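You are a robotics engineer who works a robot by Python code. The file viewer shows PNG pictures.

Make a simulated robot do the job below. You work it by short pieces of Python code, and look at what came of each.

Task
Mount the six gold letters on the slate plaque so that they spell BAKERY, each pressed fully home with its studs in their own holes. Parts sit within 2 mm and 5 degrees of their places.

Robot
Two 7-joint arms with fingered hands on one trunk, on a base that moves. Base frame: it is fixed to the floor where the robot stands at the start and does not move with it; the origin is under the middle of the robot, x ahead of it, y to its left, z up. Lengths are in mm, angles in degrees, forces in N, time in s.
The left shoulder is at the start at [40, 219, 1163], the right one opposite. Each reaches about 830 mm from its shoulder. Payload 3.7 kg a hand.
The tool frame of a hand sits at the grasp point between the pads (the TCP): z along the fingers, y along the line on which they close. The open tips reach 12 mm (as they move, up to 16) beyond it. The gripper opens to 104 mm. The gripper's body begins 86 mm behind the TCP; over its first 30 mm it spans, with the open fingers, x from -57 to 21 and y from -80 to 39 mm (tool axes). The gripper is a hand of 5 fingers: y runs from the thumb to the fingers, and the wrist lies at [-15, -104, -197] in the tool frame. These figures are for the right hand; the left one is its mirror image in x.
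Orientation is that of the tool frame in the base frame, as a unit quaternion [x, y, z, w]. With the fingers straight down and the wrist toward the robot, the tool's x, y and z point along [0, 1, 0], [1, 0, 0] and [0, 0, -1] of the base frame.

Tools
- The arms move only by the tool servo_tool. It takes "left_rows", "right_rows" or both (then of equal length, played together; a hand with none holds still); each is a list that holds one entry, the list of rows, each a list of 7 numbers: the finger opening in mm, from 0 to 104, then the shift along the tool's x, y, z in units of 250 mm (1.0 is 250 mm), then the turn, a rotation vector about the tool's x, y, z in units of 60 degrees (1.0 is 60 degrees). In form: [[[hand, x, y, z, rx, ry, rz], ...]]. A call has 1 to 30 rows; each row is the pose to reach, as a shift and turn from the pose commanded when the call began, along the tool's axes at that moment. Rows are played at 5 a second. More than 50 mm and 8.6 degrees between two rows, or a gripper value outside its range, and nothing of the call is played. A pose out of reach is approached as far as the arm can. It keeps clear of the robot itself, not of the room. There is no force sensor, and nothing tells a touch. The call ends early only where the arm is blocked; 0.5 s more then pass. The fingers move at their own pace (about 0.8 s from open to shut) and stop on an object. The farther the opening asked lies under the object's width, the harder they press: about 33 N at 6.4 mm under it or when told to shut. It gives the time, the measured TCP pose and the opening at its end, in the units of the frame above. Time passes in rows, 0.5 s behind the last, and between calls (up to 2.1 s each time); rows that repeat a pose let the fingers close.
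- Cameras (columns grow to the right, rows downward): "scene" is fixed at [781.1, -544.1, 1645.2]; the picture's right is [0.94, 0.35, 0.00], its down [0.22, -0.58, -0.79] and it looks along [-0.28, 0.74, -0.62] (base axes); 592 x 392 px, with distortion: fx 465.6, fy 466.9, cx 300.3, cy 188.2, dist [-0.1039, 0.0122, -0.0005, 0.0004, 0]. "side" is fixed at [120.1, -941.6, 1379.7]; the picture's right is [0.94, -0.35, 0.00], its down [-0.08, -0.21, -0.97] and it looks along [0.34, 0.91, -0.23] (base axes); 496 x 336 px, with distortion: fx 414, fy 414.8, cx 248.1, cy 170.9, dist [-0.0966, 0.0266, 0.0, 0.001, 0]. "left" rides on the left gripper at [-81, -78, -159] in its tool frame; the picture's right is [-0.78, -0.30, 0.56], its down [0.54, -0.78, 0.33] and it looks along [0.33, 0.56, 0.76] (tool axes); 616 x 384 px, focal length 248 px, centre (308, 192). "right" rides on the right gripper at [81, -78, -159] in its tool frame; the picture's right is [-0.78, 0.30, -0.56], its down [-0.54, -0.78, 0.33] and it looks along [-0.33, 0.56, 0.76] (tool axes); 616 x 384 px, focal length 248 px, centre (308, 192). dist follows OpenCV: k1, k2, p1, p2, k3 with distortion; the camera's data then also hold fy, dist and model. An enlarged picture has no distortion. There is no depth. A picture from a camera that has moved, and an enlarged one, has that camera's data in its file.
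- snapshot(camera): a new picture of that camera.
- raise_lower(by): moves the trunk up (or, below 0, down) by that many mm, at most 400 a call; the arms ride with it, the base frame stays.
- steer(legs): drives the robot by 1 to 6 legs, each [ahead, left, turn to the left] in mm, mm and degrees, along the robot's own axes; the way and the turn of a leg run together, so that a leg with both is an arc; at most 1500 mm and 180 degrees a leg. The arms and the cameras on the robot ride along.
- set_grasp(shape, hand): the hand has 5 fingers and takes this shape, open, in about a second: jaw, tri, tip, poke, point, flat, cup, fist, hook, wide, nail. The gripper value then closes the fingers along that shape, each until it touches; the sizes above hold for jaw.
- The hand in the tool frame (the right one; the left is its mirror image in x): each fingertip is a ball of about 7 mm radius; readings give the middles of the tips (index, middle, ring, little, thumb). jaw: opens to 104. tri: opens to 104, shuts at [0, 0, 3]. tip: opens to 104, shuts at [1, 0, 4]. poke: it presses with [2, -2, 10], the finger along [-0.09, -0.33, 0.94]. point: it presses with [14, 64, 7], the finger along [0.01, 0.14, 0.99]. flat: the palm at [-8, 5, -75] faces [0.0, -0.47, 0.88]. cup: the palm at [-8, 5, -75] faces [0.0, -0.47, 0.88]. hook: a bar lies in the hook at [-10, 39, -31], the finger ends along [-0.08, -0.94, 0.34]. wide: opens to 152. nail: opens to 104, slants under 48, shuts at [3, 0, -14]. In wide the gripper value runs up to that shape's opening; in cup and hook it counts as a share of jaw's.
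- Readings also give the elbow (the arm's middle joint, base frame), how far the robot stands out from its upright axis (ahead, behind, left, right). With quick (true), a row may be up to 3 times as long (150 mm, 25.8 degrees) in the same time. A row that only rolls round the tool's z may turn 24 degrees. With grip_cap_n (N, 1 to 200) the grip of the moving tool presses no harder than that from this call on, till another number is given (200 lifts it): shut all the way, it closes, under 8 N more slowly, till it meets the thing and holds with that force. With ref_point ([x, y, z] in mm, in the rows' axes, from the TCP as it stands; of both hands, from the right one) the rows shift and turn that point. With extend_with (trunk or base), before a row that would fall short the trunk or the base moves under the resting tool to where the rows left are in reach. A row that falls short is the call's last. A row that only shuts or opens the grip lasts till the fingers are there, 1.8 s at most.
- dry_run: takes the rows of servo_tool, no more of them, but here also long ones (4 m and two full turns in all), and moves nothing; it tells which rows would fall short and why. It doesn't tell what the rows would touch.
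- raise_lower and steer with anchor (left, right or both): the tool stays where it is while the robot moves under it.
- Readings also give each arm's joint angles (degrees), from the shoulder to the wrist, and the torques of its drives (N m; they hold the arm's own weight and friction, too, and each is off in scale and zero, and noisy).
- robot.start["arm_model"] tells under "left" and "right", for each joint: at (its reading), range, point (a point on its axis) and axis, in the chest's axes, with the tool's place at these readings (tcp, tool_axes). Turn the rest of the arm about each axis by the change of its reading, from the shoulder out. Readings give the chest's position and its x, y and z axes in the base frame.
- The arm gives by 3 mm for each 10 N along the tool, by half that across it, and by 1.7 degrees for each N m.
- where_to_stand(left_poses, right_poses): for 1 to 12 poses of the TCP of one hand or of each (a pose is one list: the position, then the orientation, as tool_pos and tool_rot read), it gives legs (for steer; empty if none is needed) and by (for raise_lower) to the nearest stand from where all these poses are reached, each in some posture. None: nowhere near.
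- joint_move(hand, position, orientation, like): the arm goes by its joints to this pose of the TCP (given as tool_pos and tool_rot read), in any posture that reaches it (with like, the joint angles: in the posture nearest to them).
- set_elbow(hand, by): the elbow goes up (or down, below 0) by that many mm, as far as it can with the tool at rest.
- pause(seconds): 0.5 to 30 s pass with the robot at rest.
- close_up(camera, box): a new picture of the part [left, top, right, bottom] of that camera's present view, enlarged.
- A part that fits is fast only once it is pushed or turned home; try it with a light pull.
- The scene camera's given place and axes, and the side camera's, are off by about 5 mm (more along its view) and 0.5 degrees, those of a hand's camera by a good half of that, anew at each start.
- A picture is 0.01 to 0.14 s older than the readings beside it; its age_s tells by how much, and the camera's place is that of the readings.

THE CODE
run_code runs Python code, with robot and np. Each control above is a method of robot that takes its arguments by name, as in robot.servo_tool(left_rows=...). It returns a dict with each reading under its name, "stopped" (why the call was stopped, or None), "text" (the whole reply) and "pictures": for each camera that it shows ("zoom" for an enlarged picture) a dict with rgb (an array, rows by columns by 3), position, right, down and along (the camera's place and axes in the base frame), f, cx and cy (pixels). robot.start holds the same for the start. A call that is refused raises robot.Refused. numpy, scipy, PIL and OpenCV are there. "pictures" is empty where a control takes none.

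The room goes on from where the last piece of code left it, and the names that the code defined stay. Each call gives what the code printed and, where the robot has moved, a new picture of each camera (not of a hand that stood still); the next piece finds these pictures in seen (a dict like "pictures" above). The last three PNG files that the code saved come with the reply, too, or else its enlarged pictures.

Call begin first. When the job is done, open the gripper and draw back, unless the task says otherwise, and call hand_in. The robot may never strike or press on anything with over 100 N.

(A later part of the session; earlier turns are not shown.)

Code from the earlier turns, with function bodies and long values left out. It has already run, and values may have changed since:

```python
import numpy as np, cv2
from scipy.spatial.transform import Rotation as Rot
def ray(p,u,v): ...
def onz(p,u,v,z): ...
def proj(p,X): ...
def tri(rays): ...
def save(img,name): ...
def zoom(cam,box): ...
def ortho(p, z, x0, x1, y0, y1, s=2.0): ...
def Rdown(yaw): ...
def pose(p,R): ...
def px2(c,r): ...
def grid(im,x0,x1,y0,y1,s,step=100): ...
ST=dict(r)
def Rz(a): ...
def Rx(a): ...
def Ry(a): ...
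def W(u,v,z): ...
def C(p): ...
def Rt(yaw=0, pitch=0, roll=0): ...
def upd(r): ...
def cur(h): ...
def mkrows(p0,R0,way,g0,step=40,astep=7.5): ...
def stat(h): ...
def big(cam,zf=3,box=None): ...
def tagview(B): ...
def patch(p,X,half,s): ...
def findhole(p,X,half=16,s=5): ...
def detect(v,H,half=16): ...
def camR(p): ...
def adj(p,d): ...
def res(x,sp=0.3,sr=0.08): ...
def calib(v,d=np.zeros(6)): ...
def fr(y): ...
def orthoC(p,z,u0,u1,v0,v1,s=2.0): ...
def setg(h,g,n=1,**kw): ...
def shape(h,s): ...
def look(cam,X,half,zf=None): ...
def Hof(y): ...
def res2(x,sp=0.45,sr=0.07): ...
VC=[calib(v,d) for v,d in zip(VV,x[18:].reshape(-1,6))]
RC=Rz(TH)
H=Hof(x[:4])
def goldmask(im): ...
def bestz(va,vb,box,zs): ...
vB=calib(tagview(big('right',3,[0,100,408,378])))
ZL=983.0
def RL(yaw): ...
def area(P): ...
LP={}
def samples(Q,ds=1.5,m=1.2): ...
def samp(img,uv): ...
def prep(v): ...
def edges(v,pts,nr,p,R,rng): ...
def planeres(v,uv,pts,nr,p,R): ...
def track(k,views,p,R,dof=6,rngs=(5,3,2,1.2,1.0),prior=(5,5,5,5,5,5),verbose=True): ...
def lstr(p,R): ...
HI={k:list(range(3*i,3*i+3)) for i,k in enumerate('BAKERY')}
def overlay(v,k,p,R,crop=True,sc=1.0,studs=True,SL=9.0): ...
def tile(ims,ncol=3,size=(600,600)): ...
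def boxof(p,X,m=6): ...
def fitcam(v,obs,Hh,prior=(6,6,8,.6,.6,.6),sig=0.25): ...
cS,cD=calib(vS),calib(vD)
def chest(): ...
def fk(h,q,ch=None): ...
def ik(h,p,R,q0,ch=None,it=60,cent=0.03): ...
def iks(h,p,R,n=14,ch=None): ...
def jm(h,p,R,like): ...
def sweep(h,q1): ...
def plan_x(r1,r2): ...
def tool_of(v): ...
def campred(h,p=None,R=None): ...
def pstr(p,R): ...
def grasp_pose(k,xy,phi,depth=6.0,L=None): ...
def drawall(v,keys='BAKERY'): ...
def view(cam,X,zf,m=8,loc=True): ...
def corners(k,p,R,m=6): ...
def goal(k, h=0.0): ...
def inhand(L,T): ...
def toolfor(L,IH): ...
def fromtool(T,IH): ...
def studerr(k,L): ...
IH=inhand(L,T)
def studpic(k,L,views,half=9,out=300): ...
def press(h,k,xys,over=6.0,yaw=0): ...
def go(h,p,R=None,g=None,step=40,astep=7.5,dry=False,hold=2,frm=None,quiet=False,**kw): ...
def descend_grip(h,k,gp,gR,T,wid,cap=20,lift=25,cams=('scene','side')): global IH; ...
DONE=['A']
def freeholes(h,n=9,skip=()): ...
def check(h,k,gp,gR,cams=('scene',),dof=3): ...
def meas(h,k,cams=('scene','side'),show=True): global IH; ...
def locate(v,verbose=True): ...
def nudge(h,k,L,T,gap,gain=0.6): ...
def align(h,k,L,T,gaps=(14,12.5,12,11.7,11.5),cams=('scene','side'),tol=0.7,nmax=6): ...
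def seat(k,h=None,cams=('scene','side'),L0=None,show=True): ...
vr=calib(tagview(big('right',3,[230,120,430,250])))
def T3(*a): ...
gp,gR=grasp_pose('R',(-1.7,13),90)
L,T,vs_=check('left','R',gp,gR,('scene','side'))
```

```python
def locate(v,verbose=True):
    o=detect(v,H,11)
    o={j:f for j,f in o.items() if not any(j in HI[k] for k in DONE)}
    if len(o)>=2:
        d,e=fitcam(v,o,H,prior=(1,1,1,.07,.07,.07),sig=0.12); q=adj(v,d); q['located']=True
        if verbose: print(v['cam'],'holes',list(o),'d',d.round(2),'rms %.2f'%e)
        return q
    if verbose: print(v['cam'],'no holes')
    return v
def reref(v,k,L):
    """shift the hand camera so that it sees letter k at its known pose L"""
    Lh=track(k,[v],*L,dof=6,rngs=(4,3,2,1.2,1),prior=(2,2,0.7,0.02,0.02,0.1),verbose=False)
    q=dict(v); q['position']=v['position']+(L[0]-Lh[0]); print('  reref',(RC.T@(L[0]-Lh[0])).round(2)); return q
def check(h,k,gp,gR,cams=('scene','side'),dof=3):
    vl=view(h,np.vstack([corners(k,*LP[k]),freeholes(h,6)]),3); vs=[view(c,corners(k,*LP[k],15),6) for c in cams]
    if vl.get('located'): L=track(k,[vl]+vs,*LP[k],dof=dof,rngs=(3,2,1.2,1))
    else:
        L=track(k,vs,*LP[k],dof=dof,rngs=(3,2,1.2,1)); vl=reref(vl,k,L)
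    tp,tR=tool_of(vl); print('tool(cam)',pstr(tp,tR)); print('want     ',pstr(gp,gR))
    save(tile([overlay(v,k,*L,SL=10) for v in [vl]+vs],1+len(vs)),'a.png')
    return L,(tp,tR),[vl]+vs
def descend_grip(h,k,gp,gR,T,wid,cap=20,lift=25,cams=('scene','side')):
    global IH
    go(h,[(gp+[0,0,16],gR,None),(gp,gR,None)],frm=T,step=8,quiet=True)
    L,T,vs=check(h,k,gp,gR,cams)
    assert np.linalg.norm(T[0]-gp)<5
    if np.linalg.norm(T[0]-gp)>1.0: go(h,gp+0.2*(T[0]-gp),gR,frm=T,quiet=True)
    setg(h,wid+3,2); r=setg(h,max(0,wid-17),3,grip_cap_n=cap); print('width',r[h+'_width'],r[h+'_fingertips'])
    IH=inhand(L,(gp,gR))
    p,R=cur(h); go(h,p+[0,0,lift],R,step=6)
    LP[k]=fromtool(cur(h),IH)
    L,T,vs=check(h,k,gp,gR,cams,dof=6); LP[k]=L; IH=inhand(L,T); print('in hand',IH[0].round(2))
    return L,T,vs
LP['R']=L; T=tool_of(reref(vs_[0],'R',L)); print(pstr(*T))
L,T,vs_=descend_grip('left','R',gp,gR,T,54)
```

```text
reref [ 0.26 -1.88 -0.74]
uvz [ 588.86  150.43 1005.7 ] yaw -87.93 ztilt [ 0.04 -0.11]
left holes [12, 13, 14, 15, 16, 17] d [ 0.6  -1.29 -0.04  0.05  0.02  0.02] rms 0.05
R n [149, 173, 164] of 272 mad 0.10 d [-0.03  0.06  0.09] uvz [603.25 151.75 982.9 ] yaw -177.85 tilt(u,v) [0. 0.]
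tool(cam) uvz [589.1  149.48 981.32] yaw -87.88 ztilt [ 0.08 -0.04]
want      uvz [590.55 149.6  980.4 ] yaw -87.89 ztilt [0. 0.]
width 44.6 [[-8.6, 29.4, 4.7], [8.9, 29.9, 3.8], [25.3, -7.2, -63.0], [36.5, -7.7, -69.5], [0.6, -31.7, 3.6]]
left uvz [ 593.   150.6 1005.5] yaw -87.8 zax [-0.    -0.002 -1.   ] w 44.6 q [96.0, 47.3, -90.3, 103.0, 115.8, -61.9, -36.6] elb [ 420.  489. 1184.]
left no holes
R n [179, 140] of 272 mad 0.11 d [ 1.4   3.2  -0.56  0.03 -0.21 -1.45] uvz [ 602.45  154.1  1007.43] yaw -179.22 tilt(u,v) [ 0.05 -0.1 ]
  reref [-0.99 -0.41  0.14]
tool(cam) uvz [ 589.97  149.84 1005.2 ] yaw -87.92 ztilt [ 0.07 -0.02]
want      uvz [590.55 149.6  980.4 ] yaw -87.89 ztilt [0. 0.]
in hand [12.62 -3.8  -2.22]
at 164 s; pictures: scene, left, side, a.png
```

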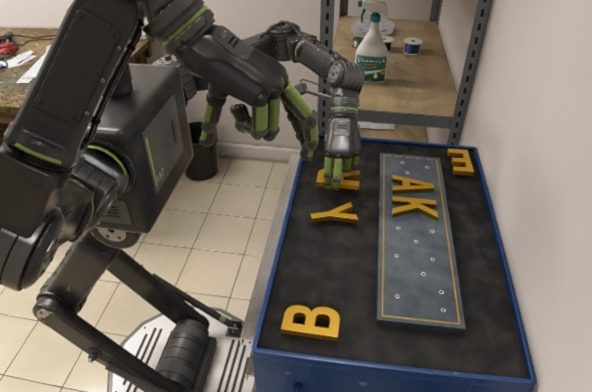

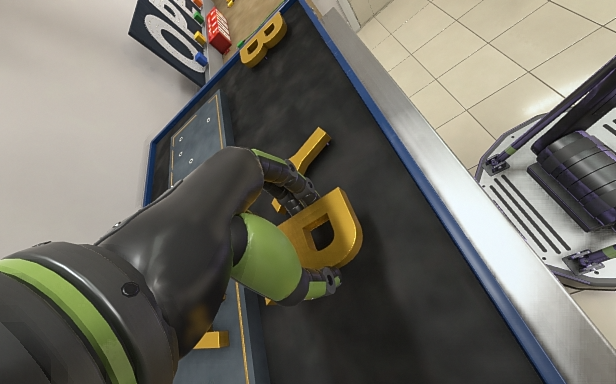

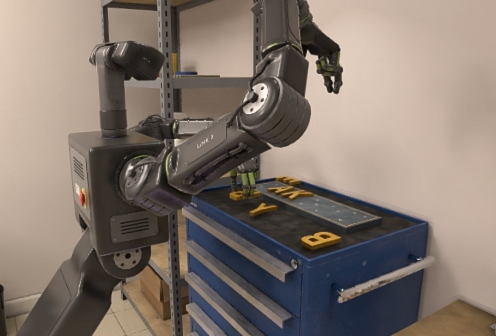

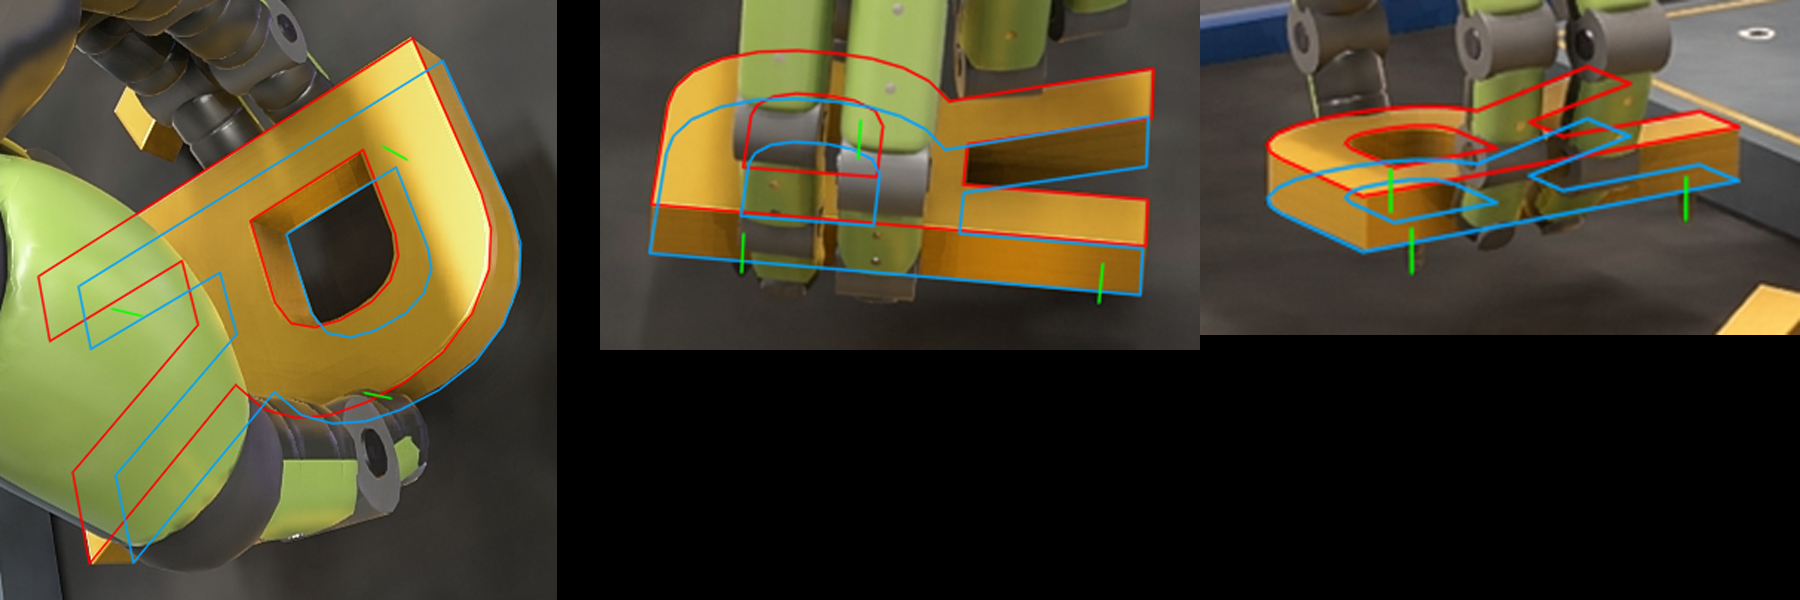

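```python
def setdown(h,k,u,v,yaw,via=None,opening=68,up=60,cams=('scene','side')):
    global IH
    Lg=(W(u,v,ZL),RL(yaw)); tp,tR=toolfor(Lg,IH); p,R=cur(h)
    go(h,np.r_[p[:2],tp[2]+up],R,step=15,quiet=True)
    go(h,(via or [])+[(tp+[0,0,up],tR,None)],step=25,astep=6)
    go(h,tp+[0,0,10],tR,step=10,quiet=True)
    LP[k]=fromtool(cur(h),IH)
    L,T,vs=check(h,k,tp,tR,cams,dof=6); IH=inhand(L,T); tp,tR=toolfor(Lg,IH)
    assert np.linalg.norm(T[0]-tp)<22
    go(h,tp+[0,0,-0.3],tR,frm=T,step=2.5,quiet=True)
    setg(h,opening,3); p,R=cur(h); go(h,p+[0,0,70],R,step=10)
    vs=[view(c,corners(k,*Lg,15),6) for c in cams]
    LP[k]=track(k,vs,*Lg,dof=3,rngs=(5,3,2,1.2,1)); track(k,vs,*LP[k],dof=6,rngs=(1.5,1))
    save(tile([overlay(v,k,*LP[k],SL=10) for v in vs],len(vs)),'a.png')
tp,tR=toolfor((W(612,-70,ZL),RL(-90)),IH); print(pstr(tp,tR)); go('left',[(tp+[0,0,60],tR,None),(tp,tR,None)],dry=True)
setdown('left','R',612,-70,-90)
```

```text
uvz [616.09 -82.53 980.77] yaw 1.30 ztilt [0.12 0.12]
every row is in reach
left uvz [ 614.6  -81.9 1040.6] yaw 1.1 zax [-0.001  0.007 -1.   ] w 44.6 q [112.9, -4.7, -99.6, 87.5, 76.1, -82.2, 95.5] elb [ 480.  221. 1280.]
left holes [12, 14, 15, 16, 17] d [ 0.36 -0.16 -0.25  0.03 -0.06  0.  ] rms 0.03
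R n [147, 239, 210] of 272 mad 0.11 d [ 0.99 -0.2  -0.45 -0.01  0.57  0.6 ] uvz [611.13 -68.84 993.8 ] yaw -89.14 tilt(u,v) [-0.42  0.43]
tool(cam) uvz [615.37 -81.52 991.85] yaw 1.52 ztilt [ 0.05 -0.21]
want      uvz [616.09 -82.53 980.77] yaw 1.30 ztilt [0.12 0.12]
left uvz [ 617.2  -84.2 1049.5] yaw 0.7 zax [-0.005  0.009 -1.   ] w 69.0 q [102.1, -4.2, -87.2, 86.1, 64.9, -93.5, 89.6] elb [ 498.  224. 1231.]
R n [272, 270] of 272 mad 0.19 d [ 0.66  2.46 -0.45] uvz [611.34 -72.46 983.  ] yaw -90.45 tilt(u,v) [0. 0.]
R n [272, 271] of 272 mad 0.12 d [-0.06 -0.21 -0.18 -0.17  0.22  0.09] uvz [611.4  -72.26 982.82] yaw -90.36 tilt(u,v) [-0.22 -0.16]
at 176 s; pictures: scene, left, side, a.png
```

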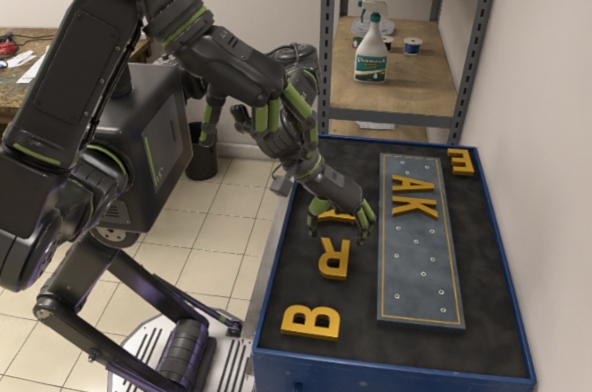

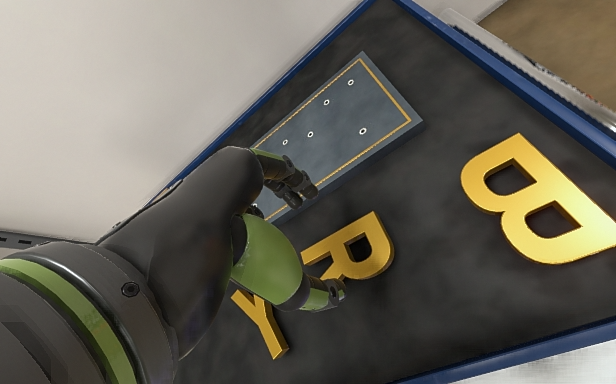

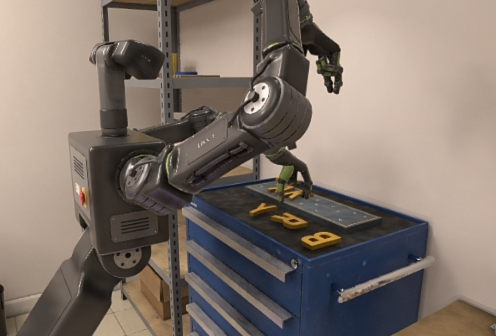

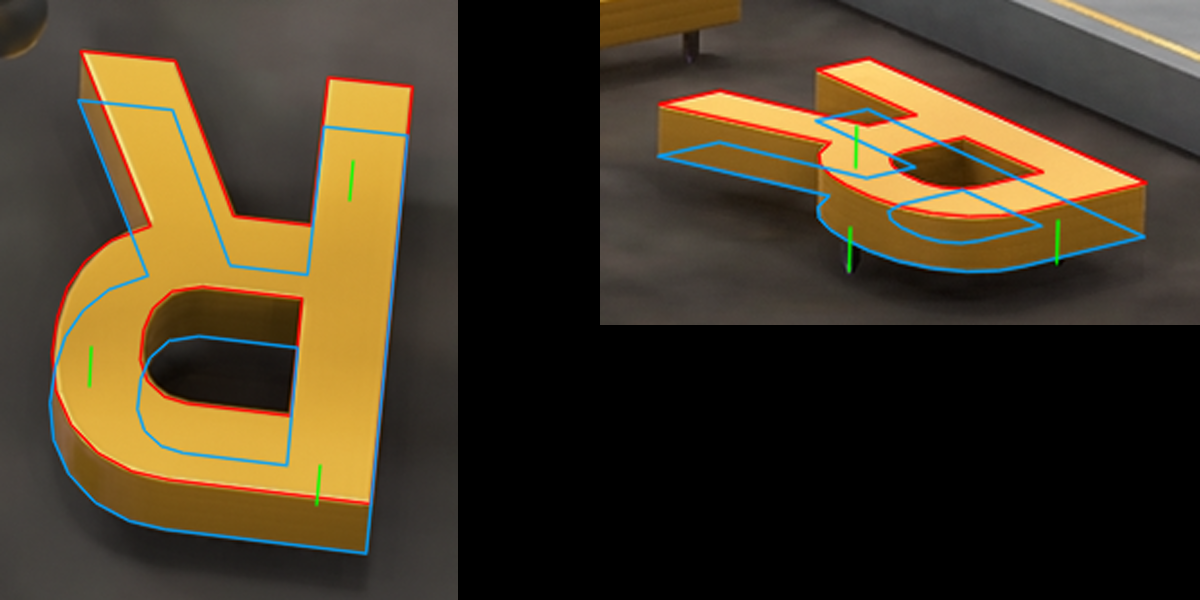

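```python
go('left',W(700,260,1090),Rt(0),step=30)
def chest_turn(a,du=0,dv=0):
    cp,cR=chest(); b=np.r_[ST['robot x, y, heading'][:2],0]; return b+Rz(a)@(cp-b)+W(du,dv,0),Rz(a)@cR
gp,gR=grasp_pose('E',(-2.2,0.5),90); gR=gR@Rx(-3); print(pstr(gp,gR))
for a in (0,-10,-15,-20):
    q,e,m,el=ik('left',gp,gR,ST['left_joint angles'],chest_turn(a)); print(a,q.round(),round(e,1),round(m),el.round())
for a in (0,10,15):
    for k,xy in (('E',(-2.2,0.5)),('R',(-1.7,13))):
        fp,fR=grasp_pose(k,xy,90,L=goal(k,5))
        q,e,m,el=ik('right',fp,fR,[89,13,-78,28,115,-85,-77],chest_turn(a)); print('right',k,a,q.round(),round(e,1),round(m),el.round())
```

```text
left uvz [ 700.   264.  1088.7] yaw 0.1 zax [-0.001 -0.006 -1.   ] w 69.0 q [101.6, 49.2, -82.1, 100.3, 71.7, -81.6, 51.7] elb [ 408.  497. 1206.]
uvz [902.53 299.18 980.51] yaw 2.09 ztilt [3.   0.11]
0 [ 85.  19. -68.  32.  60. -58.  16.] 0.0 30 [ 498.  351. 1144.]
-10 [ 82.  41. -70.  54.  59. -62.  27.] 0.0 52 [ 511.  401. 1134.]
-15 [ 81.  50. -70.  62.  60. -63.  31.] 0.0 52 [ 516.  416. 1134.]
-20 [ 80.  59. -71.  68.  60. -63.  33.] 0.0 52 [ 521.  427. 1136.]
right E 0 [ 87.   2. -59.  23.  96. -87. -70.] 0.0 21 [ 507. -167. 1156.]
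right R 0 [ 91.   3. -54.   8.  91. -92. -85.] 1.7 6 [ 507. -173. 1177.]
right E 10 [ 83.  25. -63.  51. 101. -83. -56.] 0.0 32 [ 536. -229. 1131.]
right R 10 [ 83.  31. -63.  47. 103. -88. -65.] 0.0 27 [ 527. -262. 1136.]
right E 15 [ 81.  35. -64.  60. 102. -82. -52.] 0.0 33 [ 547. -246. 1126.]
right R 15 [ 81.  41. -63.  56. 105. -86. -62.] 0.0 29 [ 535. -281. 1131.]
at 179 s; pictures: scene, left, side
```

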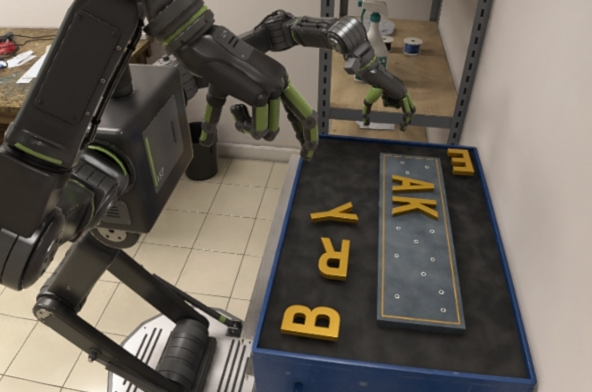

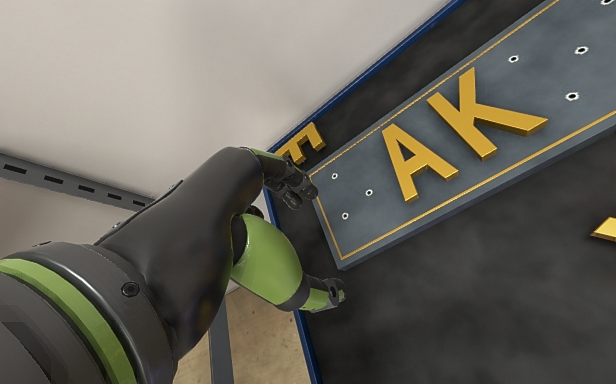

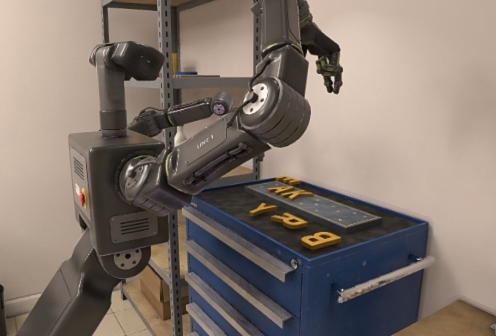

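```python
shape('left','tip'); r=setg('left',57,3); print(r['left_width'],r['left_fingertips'])
gp=gp+W(-1.5,0,0)
go('left',gp+W(-40,0,40),gR,step=25)
L,T,vs_=check('left','E',gp,gR)
ims=[]
for c in('scene','side'):
    v=view(c,np.array([T[0]+T[1]@[x_,y_,z_] for x_ in(-25,60) for y_ in(-50,70) for z_ in(-110,15)]),6); im=v['rgb'].copy()
    for du,colr in((45,(0,255,0)),(55,(255,0,0))):
        uv=proj(v,np.array([T[0]+W(du,0,-10),T[0]+W(du,0,100)])); cv2.line(im,tuple(uv[0].round().astype(int).tolist()),tuple(uv[1].round().astype(int).tolist()),colr,1)
    ims.append(im)
save(tile(ims,2,(700,700)),'b.png')
```

```text
54.6 [[-0.1, 36.8, 3.4], [8.5, -4.4, -47.3], [25.5, -6.9, -54.8], [36.6, -7.2, -62.6], [-0.1, -35.9, 3.3]]
left uvz [ 860.8  295.8 1020. ] yaw 2.1 zax [ 0.055  0.009 -0.998] w 54.6 q [91.8, 31.3, -83.6, 57.1, 67.0, -61.9, 31.9] elb [ 474.  418. 1178.]
left no holes
E n [261, 170] of 268 mad 0.10 d [ 0.03  0.12 -0.  ] uvz [900.29 299.47 983.01] yaw -87.91 tilt(u,v) [0. 0.]
  reref [0.1  0.05 1.61]
tool(cam) uvz [ 860.63  295.98 1021.19] yaw 1.97 ztilt [2.98 0.35]
want      uvz [901.03 299.18 980.51] yaw 2.09 ztilt [3.   0.11]
at 184 s; pictures: scene, left, side, a.png, b.png
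```

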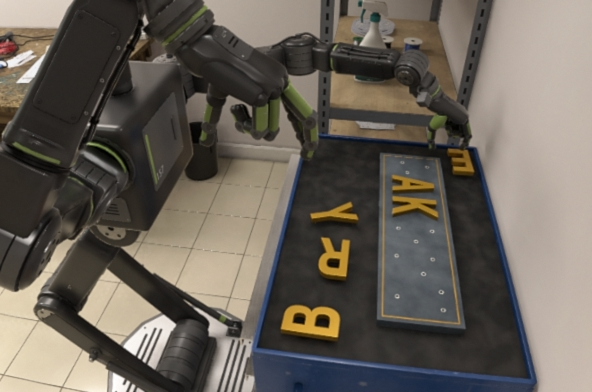

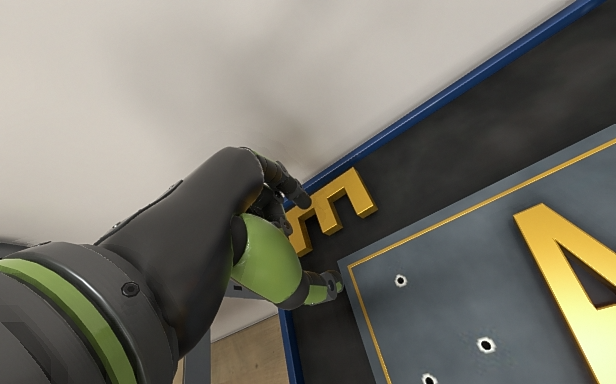

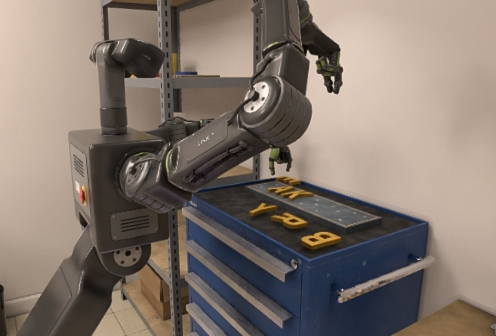

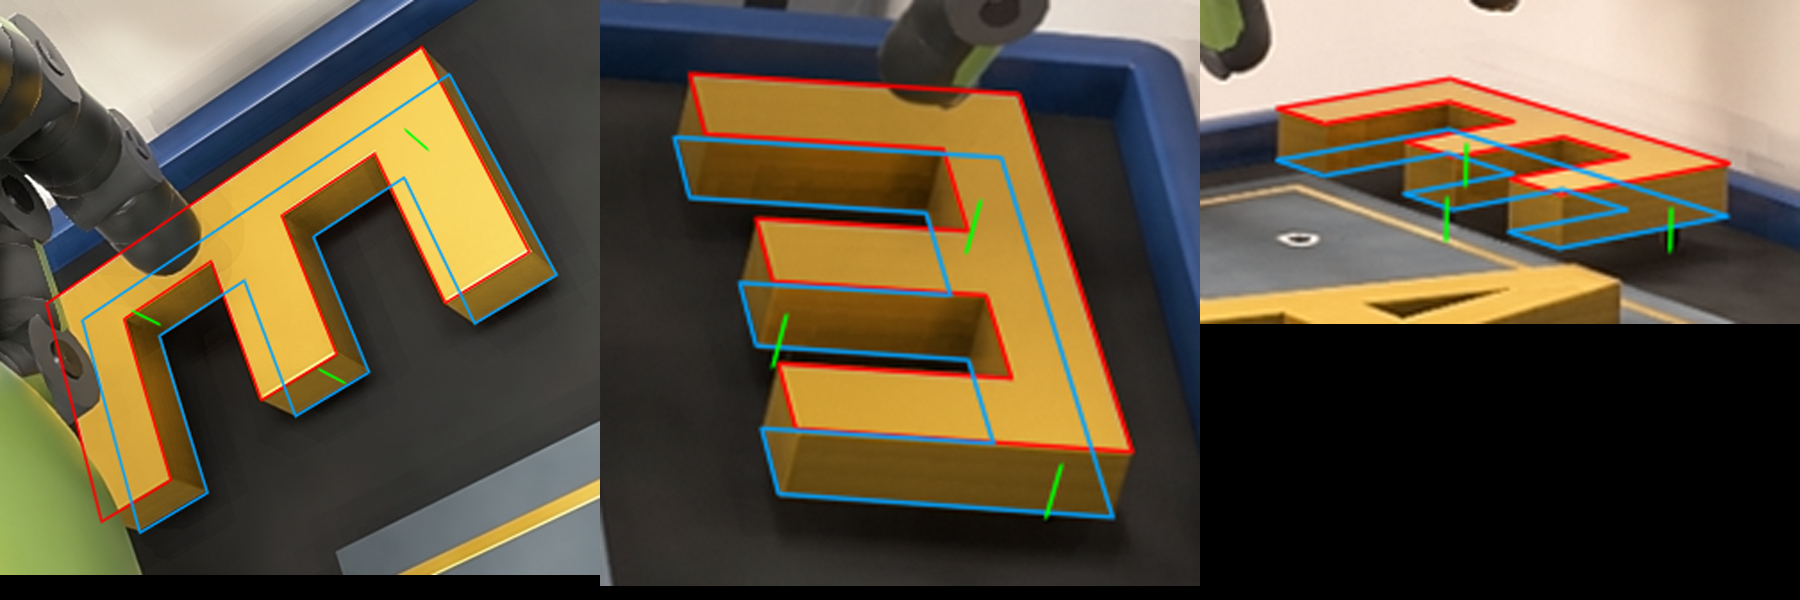

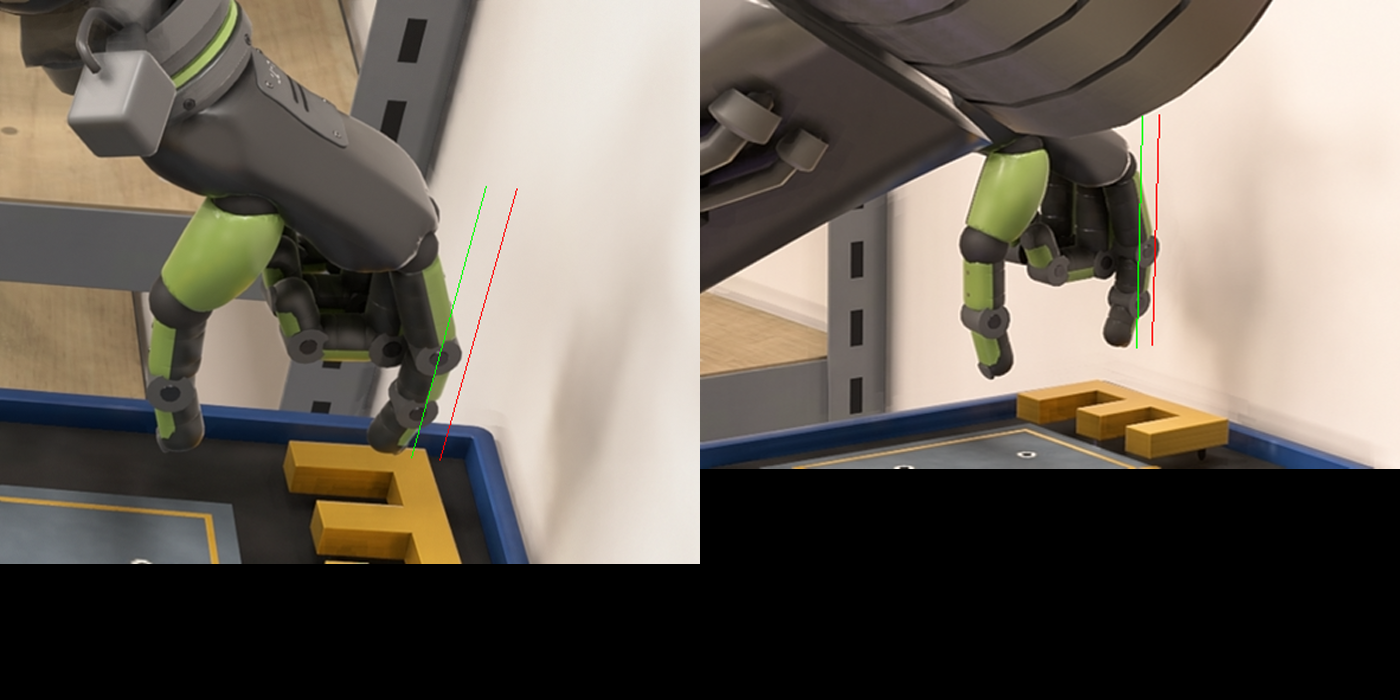

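```python
gp=gp+W(-1.3,0,0)
go('left',gp+W(-8,0,26),gR,frm=T,step=8)
L,T,vs_=check('left','E',gp,gR)
go('left',gp+W(-1,0,17),gR,frm=T,step=3)
L,T,vs_=check('left','E',gp,gR)
def handpic(T,cams=('scene','side'),name='b.png'):
    ims=[view(c,np.array([T[0]+T[1]@[x_,y_,z_] for x_ in(-40,40) for y_ in(-55,65) for z_ in(-70,25)]),6)['rgb'] for c in cams]
    save(tile(ims,len(ims),(800,550)),name)
handpic(T)
```

```text
left uvz [ 891.6  298.5 1005.9] yaw 2.1 zax [ 0.052 -0.    -0.999] w 54.6 q [90.4, 24.1, -81.8, 41.5, 69.4, -58.1, 23.1] elb [ 486.  381. 1172.]
left no holes
E n [267, 165] of 268 mad 0.10 d [0.05 0.07 0.01] uvz [900.27 299.52 983.01] yaw -87.90 tilt(u,v) [0. 0.]
  reref [-1.05  0.54  0.04]
tool(cam) uvz [ 891.15  298.76 1007.43] yaw 2.11 ztilt [ 2.99 -0.14]
want      uvz [899.73 299.18 980.51] yaw 2.09 ztilt [3.   0.11]
left uvz [901.3 299.  996.8] yaw 2.1 zax [ 0.052 -0.    -0.999] w 54.6 q [89.5, 21.2, -81.1, 35.6, 70.1, -56.3, 19.9] elb [ 495.  365. 1168.]
left no holes
E n [259, 141] of 268 mad 0.11 d [ 0.03  0.05 -0.03] uvz [900.28 299.55 983.01] yaw -87.93 tilt(u,v) [0. 0.]
  reref [-0.45 -1.73  0.18]
tool(cam) uvz [900.1  298.7  997.15] yaw 2.16 ztilt [ 3.05 -0.  ]
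want      uvz [899.73 299.18 980.51] yaw 2.09 ztilt [3.   0.11]
at 187 s; pictures: scene, left, side, a.png, b.png
```

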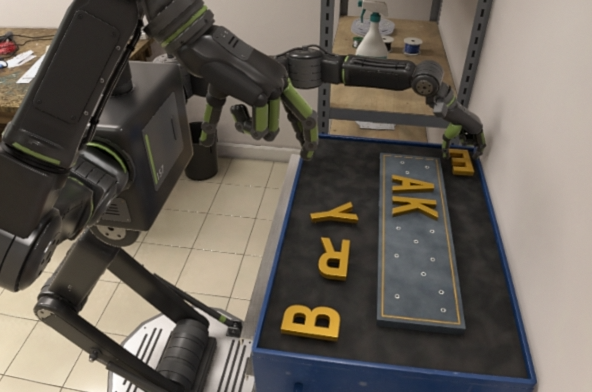

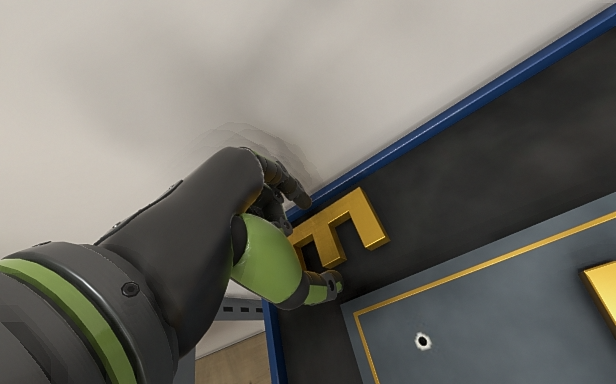

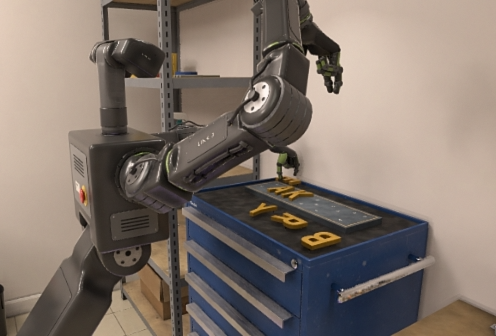

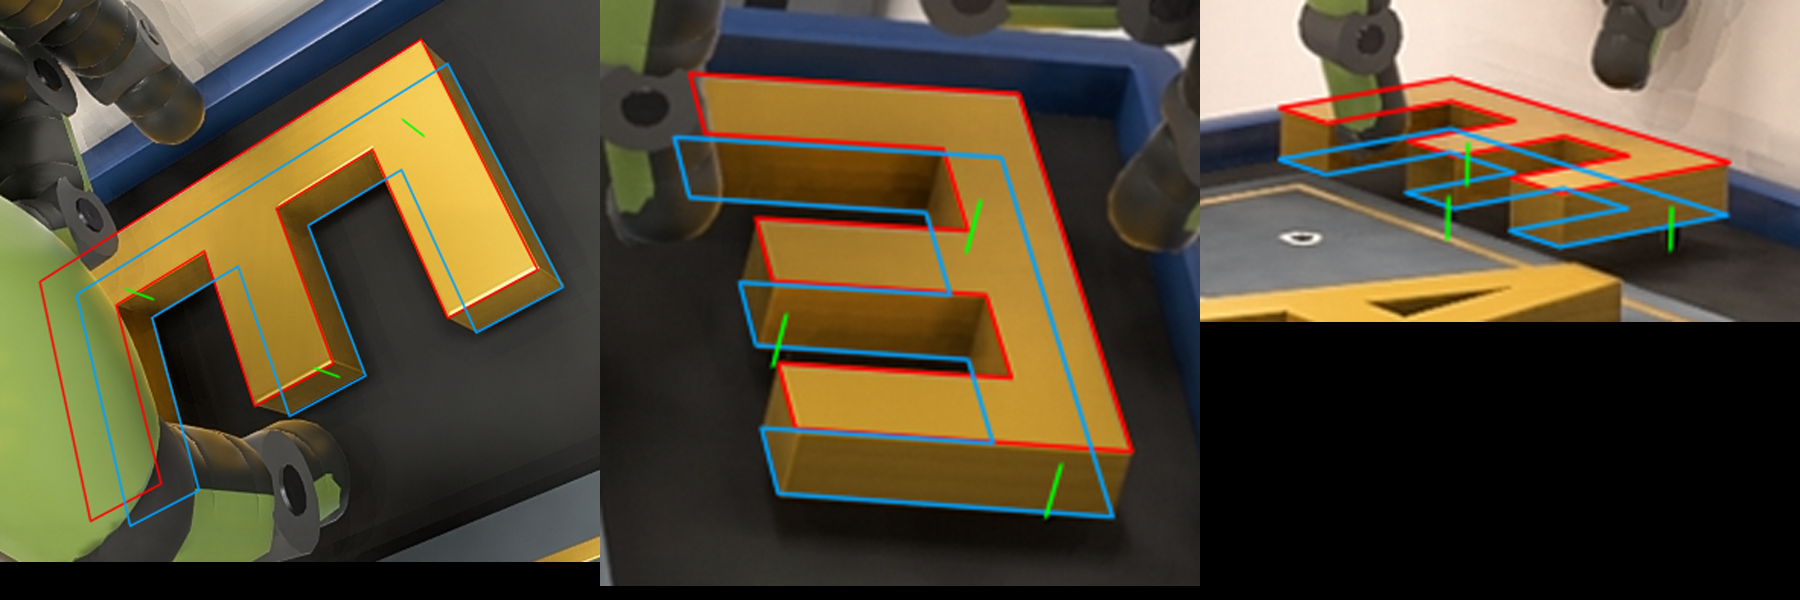

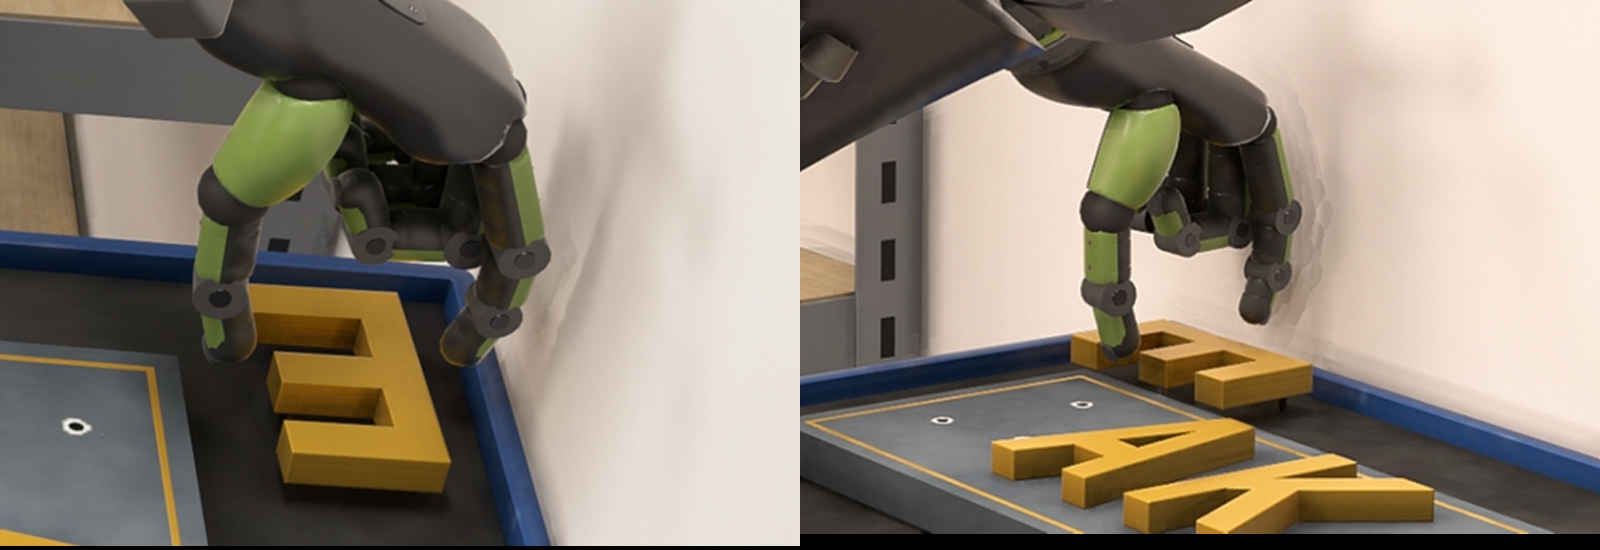

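```python
go('left',gp+W(0.3,0,0),gR,frm=T,step=4)
L,T,vs_=check('left','E',gp,gR)
assert np.linalg.norm(T[0]-gp)<3.5
setg('left',49,2); r=setg('left',29,3,grip_cap_n=20); print(r['left_width'],r['left_fingertips'])
IH=inhand(L,(T[0]+W(2,0,0),T[1]))
p,R=cur('left'); go('left',[(p+W(-1,0,12),R,None),(p+W(-8,0,32),R,None)],step=5)
LP['E']=fromtool(cur('left'),IH)
L,T,vs_=check('left','E',gp,gR,dof=6); LP['E']=L; IH=inhand(L,T); print(IH[0])
```

```text
left uvz [903.2 299.3 979.9] yaw 2.1 zax [ 0.052 -0.    -0.999] w 54.6 q [87.9, 21.1, -80.9, 35.1, 69.5, -54.8, 19.9] elb [ 494.  360. 1161.]
left no holes
E n [228, 125] of 268 mad 0.10 d [ 0.04 -0.02 -0.02] uvz [900.28 299.61 983.01] yaw -87.92 tilt(u,v) [0. 0.]
  reref [-1.78  0.36 -1.14]
tool(cam) uvz [900.96 300.05 980.49] yaw 2.12 ztilt [ 3.12 -0.1 ]
want      uvz [899.73 299.18 980.51] yaw 2.09 ztilt [3.   0.11]
37.6 [[-0.7, 26.1, 3.9], [9.0, -3.0, -55.6], [24.5, -7.6, -62.7], [35.7, -6.9, -68.1], [0.3, -28.8, 3.7]]
left uvz [ 891.6  298.3 1013.2] yaw 2.1 zax [ 0.054  0.001 -0.999] w 37.6 q [90.6, 23.8, -80.4, 41.0, 68.6, -59.0, 22.6] elb [ 489.  377. 1173.]
left no holes
E n [190, 57] of 268 mad 0.11 d [ 1.74  0.85  0.57 -0.01  0.51 -0.02] uvz [ 887.18  296.91 1016.29] yaw -87.91 tilt(u,v) [-0.49 -0.17]
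  reref [-0.53  0.16  1.38]
tool(cam) uvz [ 891.49  298.12 1014.04] yaw 2.15 ztilt [3.01 0.03]
want      uvz [899.73 299.18 980.51] yaw 2.09 ztilt [3.   0.11]
[-1.05640006 -4.22989807 -2.47264217]
at 193 s; pictures: scene, left, side, a.png
```

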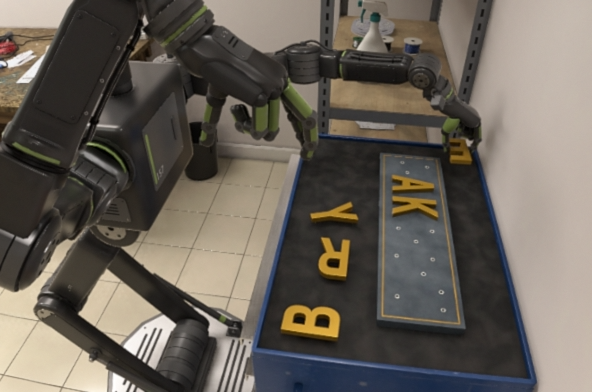

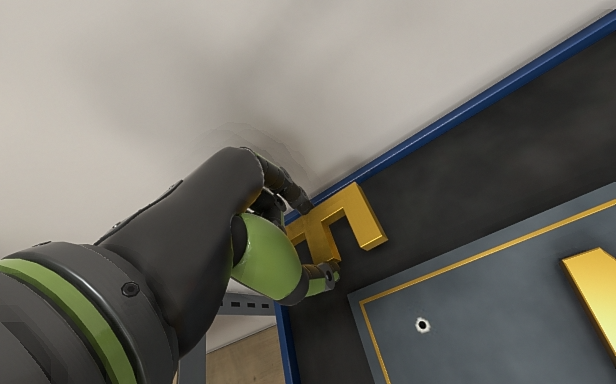

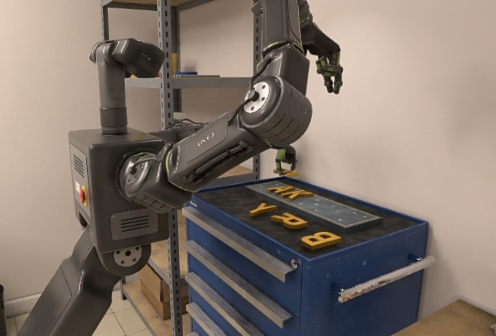

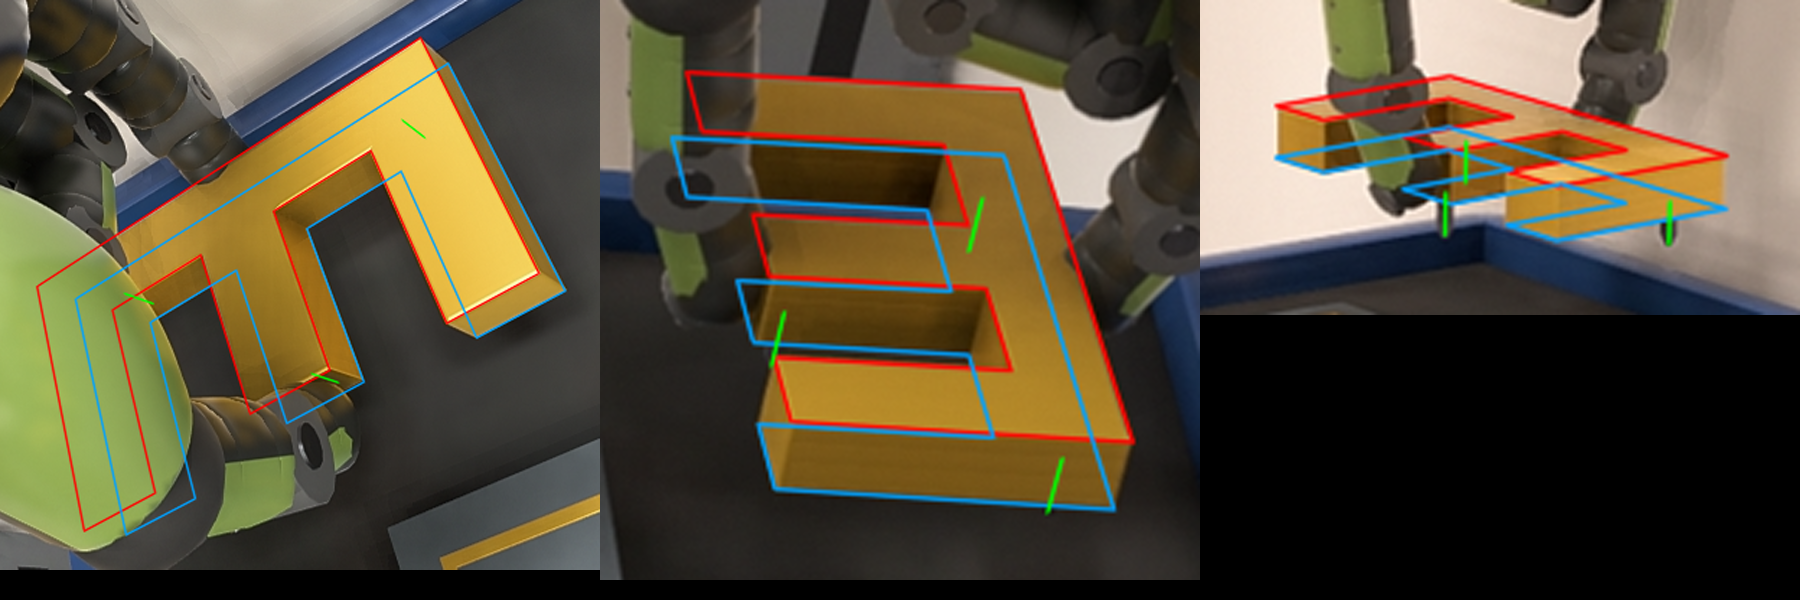

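```python
p,R=cur('left'); go('left',p+W(-25,0,35),R,step=10,quiet=True)
setdown('left','E',605,180,-88,opening=60,up=66)
```

```text
left uvz [ 608.6  183.3 1042.4] yaw 2.2 zax [ 0.049  0.007 -0.999] w 37.2 q [96.6, 44.6, -82.3, 124.7, 61.3, -91.8, 80.3] elb [ 432.  475. 1192.]
left holes [0, 2, 9, 10] d [-0.17  0.24 -0.39 -0.   -0.1   0.06] rms 0.04
E n [179, 242, 182] of 268 mad 0.17 d [-0.71  0.33  0.32  0.    0.06 -0.34] uvz [603.68 178.59 996.73] yaw -88.75 tilt(u,v) [ 0.27 -0.04]
tool(cam) uvz [607.85 179.72 994.25] yaw 1.66 ztilt [ 2.17 -0.19]
want      uvz [609.29 181.2  980.71] yaw 2.07 ztilt [ 2.52 -0.15]
left uvz [ 609.8  181.5 1051. ] yaw 2.6 zax [ 0.042 -0.004 -0.999] w 60.7 q [95.4, 44.2, -80.6, 124.1, 61.5, -92.4, 80.0] elb [ 432.  478. 1194.]
E n [268, 266] of 268 mad 0.11 d [-0.01  0.8   2.01] uvz [605.04 179.2  983.  ] yaw -85.99 tilt(u,v) [0. 0.]
E n [268, 264] of 268 mad 0.11 d [-0.01 -0.1  -0.05 -0.09  0.18  0.01] uvz [605.04 179.3  982.95] yaw -85.98 tilt(u,v) [-0.18 -0.1 ]
at 206 s; pictures: scene, left, side, a.png
```

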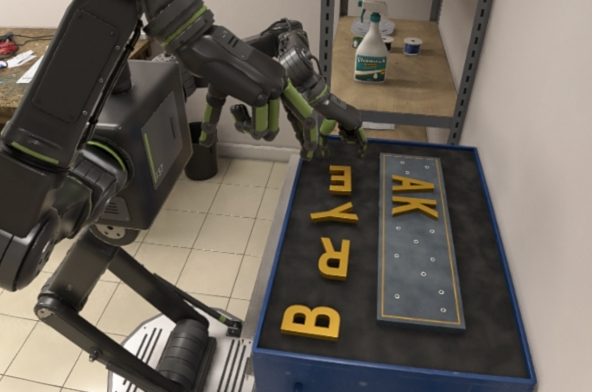

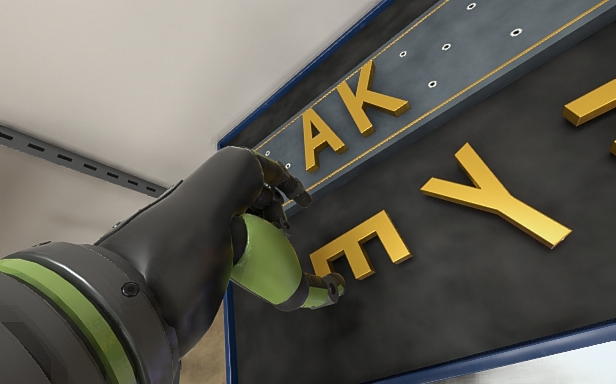

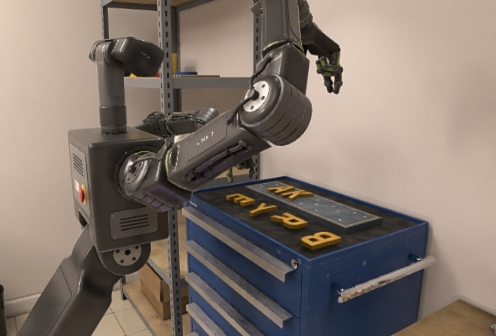

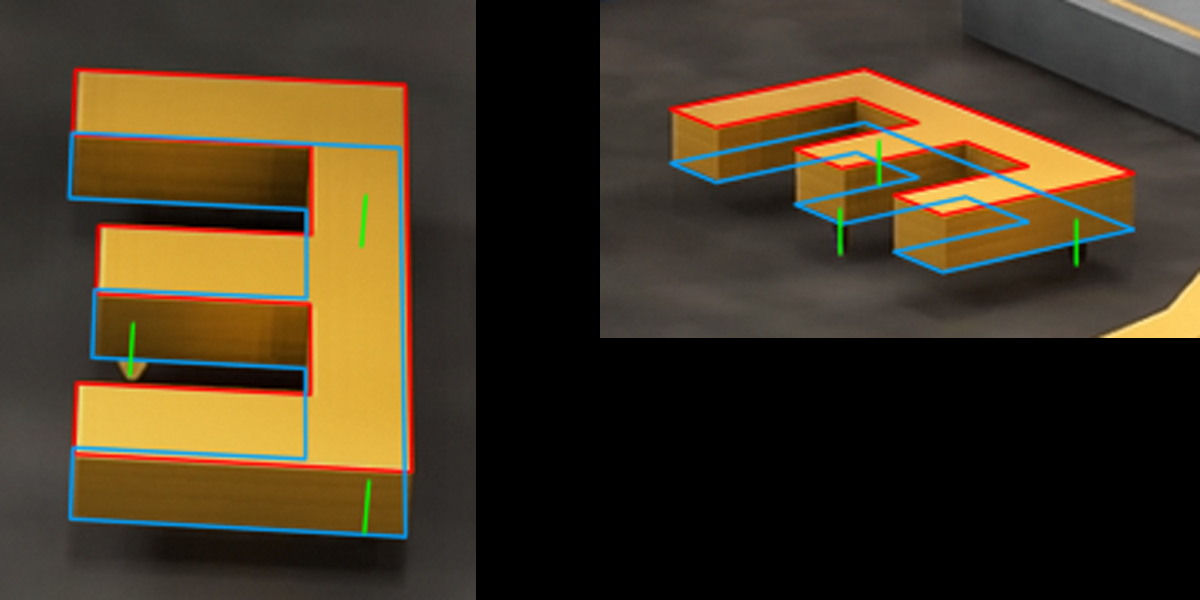

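```python
go('left',W(620,290,1150),Rt(-40),step=25)
r=upd(robot.steer(legs=[[0,0,10]])); print(r['stopped'],r['robot x, y, heading'],r['stands out']); stat('left'); stat('right')
go('right',W(600,-180,1200),Rt(0),step=30)
q,e,m,el=ik('right',W(600,-180,1200),Rt(20),[115,50,-85,105,85,-90,40]); print(q.round(),e,m,el); sweep('right',q)
```

```text
left uvz [ 622.8  287.3 1149.1] yaw -40.0 zax [ 0.003 -0.003 -1.   ] w 60.7 q [98.2, 61.1, -66.5, 103.0, 98.2, -81.7, 5.5] elb [ 359.  537. 1203.]
None [133.8, 83.2, 22.0] [528.0, 339.0, 561.0, 542.0]
left uvz [ 574.7  367.2 1149.2] yaw -30.0 zax [ 0.002 -0.004 -1.   ] w 60.7 q [98.2, 61.1, -66.5, 103.0, 98.2, -81.7, 5.5] elb [ 275.  564. 1203.]
right uvz [ 569.6 -188.5 1350.1] yaw 10.0 zax [ 0.003 -0.    -1.   ] w 98.2 q [144.6, 56.7, -83.8, 92.1, -79.0, 110.2, -142.3] elb [ 377. -393. 1326.]
right uvz [ 601.2 -176.6 1200.2] yaw -0.1 zax [-0.001  0.002 -1.   ] w 98.2 q [132.5, 67.7, -91.3, 116.6, -90.0, 97.2, -123.6] elb [ 376. -424. 1262.]
[120.  72. -77. 114.  95. -93.  34.] 4.3611820950285523e-13 21.96318455305442 [ 376.83066768 -433.28901424 1230.74196285]
0.0 tcp [ 602. -178. 1200.] elb [ 377. -424. 1262.] wr [ 497. -193. 1398.]
0.12 tcp [ 562.  -54. 1238.] elb [ 378. -425. 1258.] wr [ 499. -197. 1398.]
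0.25 tcp [ 522.   14. 1342.] elb [ 378. -426. 1254.] wr [ 500. -202. 1398.]
0.38 tcp [ 532.    6. 1462.] elb [ 378. -427. 1250.] wr [ 501. -206. 1398.]
0.5 tcp [ 597.  -55. 1528.] elb [ 378. -429. 1246.] wr [ 503. -210. 1398.]
0.62 tcp [ 679. -124. 1503.] elb [ 378. -430. 1242.] wr [ 504. -215. 1398.]
0.75 tcp [ 722. -167. 1404.] elb [ 378. -431. 1238.] wr [ 505. -220. 1398.]
0.88 tcp [ 693. -178. 1284.] elb [ 377. -432. 1234.] wr [ 506. -225. 1397.]
1.0 tcp [ 600. -180. 1200.] elb [ 377. -433. 1231.] wr [ 507. -230. 1397.]
at 212 s; pictures: scene, right, left, side
```

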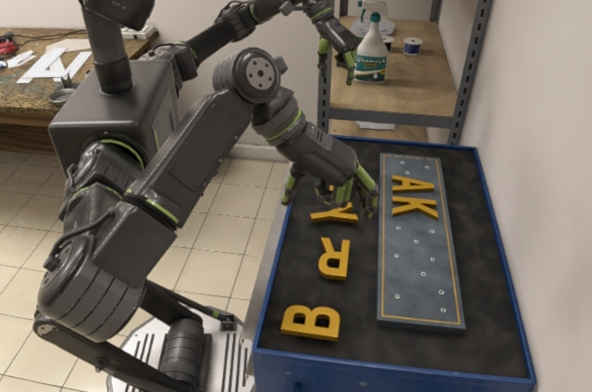

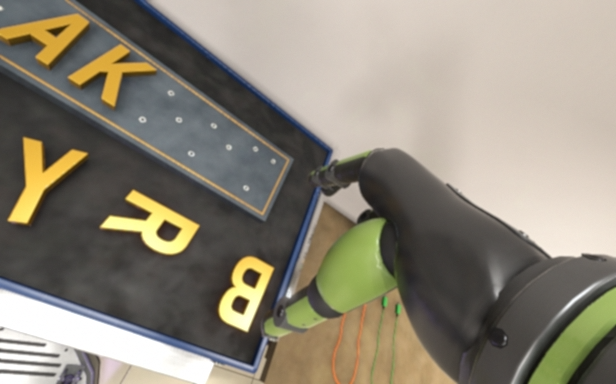

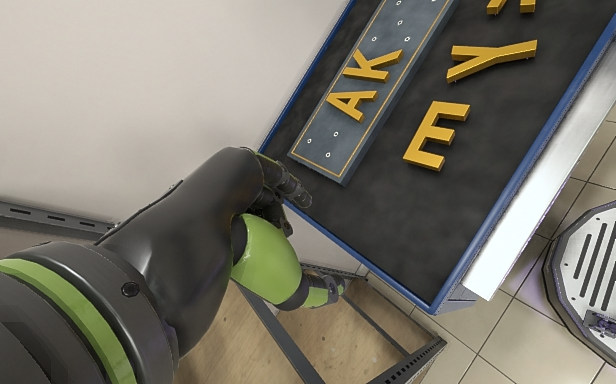

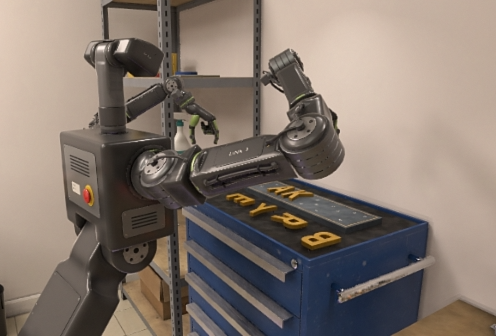

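```python
def jq(h,q):
    p,R,_,_=fk(h,q)
    r=upd(robot.joint_move(hand=h,position=[float(a) for a in p],orientation=[float(a) for a in Rot.from_matrix(R).as_quat()],like=[float(a) for a in q]))
    if r['stopped']: print('STOPPED',r['stopped'])
    stat(h)
try:
    jm('right',W(600,-180,1200),Rt(20),q)
except robot.Refused as ex:
    print('refused',ex)
    q0=np.array(ST['right_joint angles'])
    for t in (0.25,0.45,0.75,1.0): jq('right',q0+(q-q0)*t)
```

```text
plan [120.  72. -77. 114.  95. -93.  34.] 0.0 22 [ 377. -433. 1231.]
right uvz [ 600.5 -179.9 1200.2] yaw 20.2 zax [ 0.002 -0.004 -1.   ] w 98.2 q [113.1, 71.6, -69.3, 114.2, 94.0, -94.8, 33.8] elb [ 380. -432. 1225.]
at 217 s; pictures: scene, right, side
```

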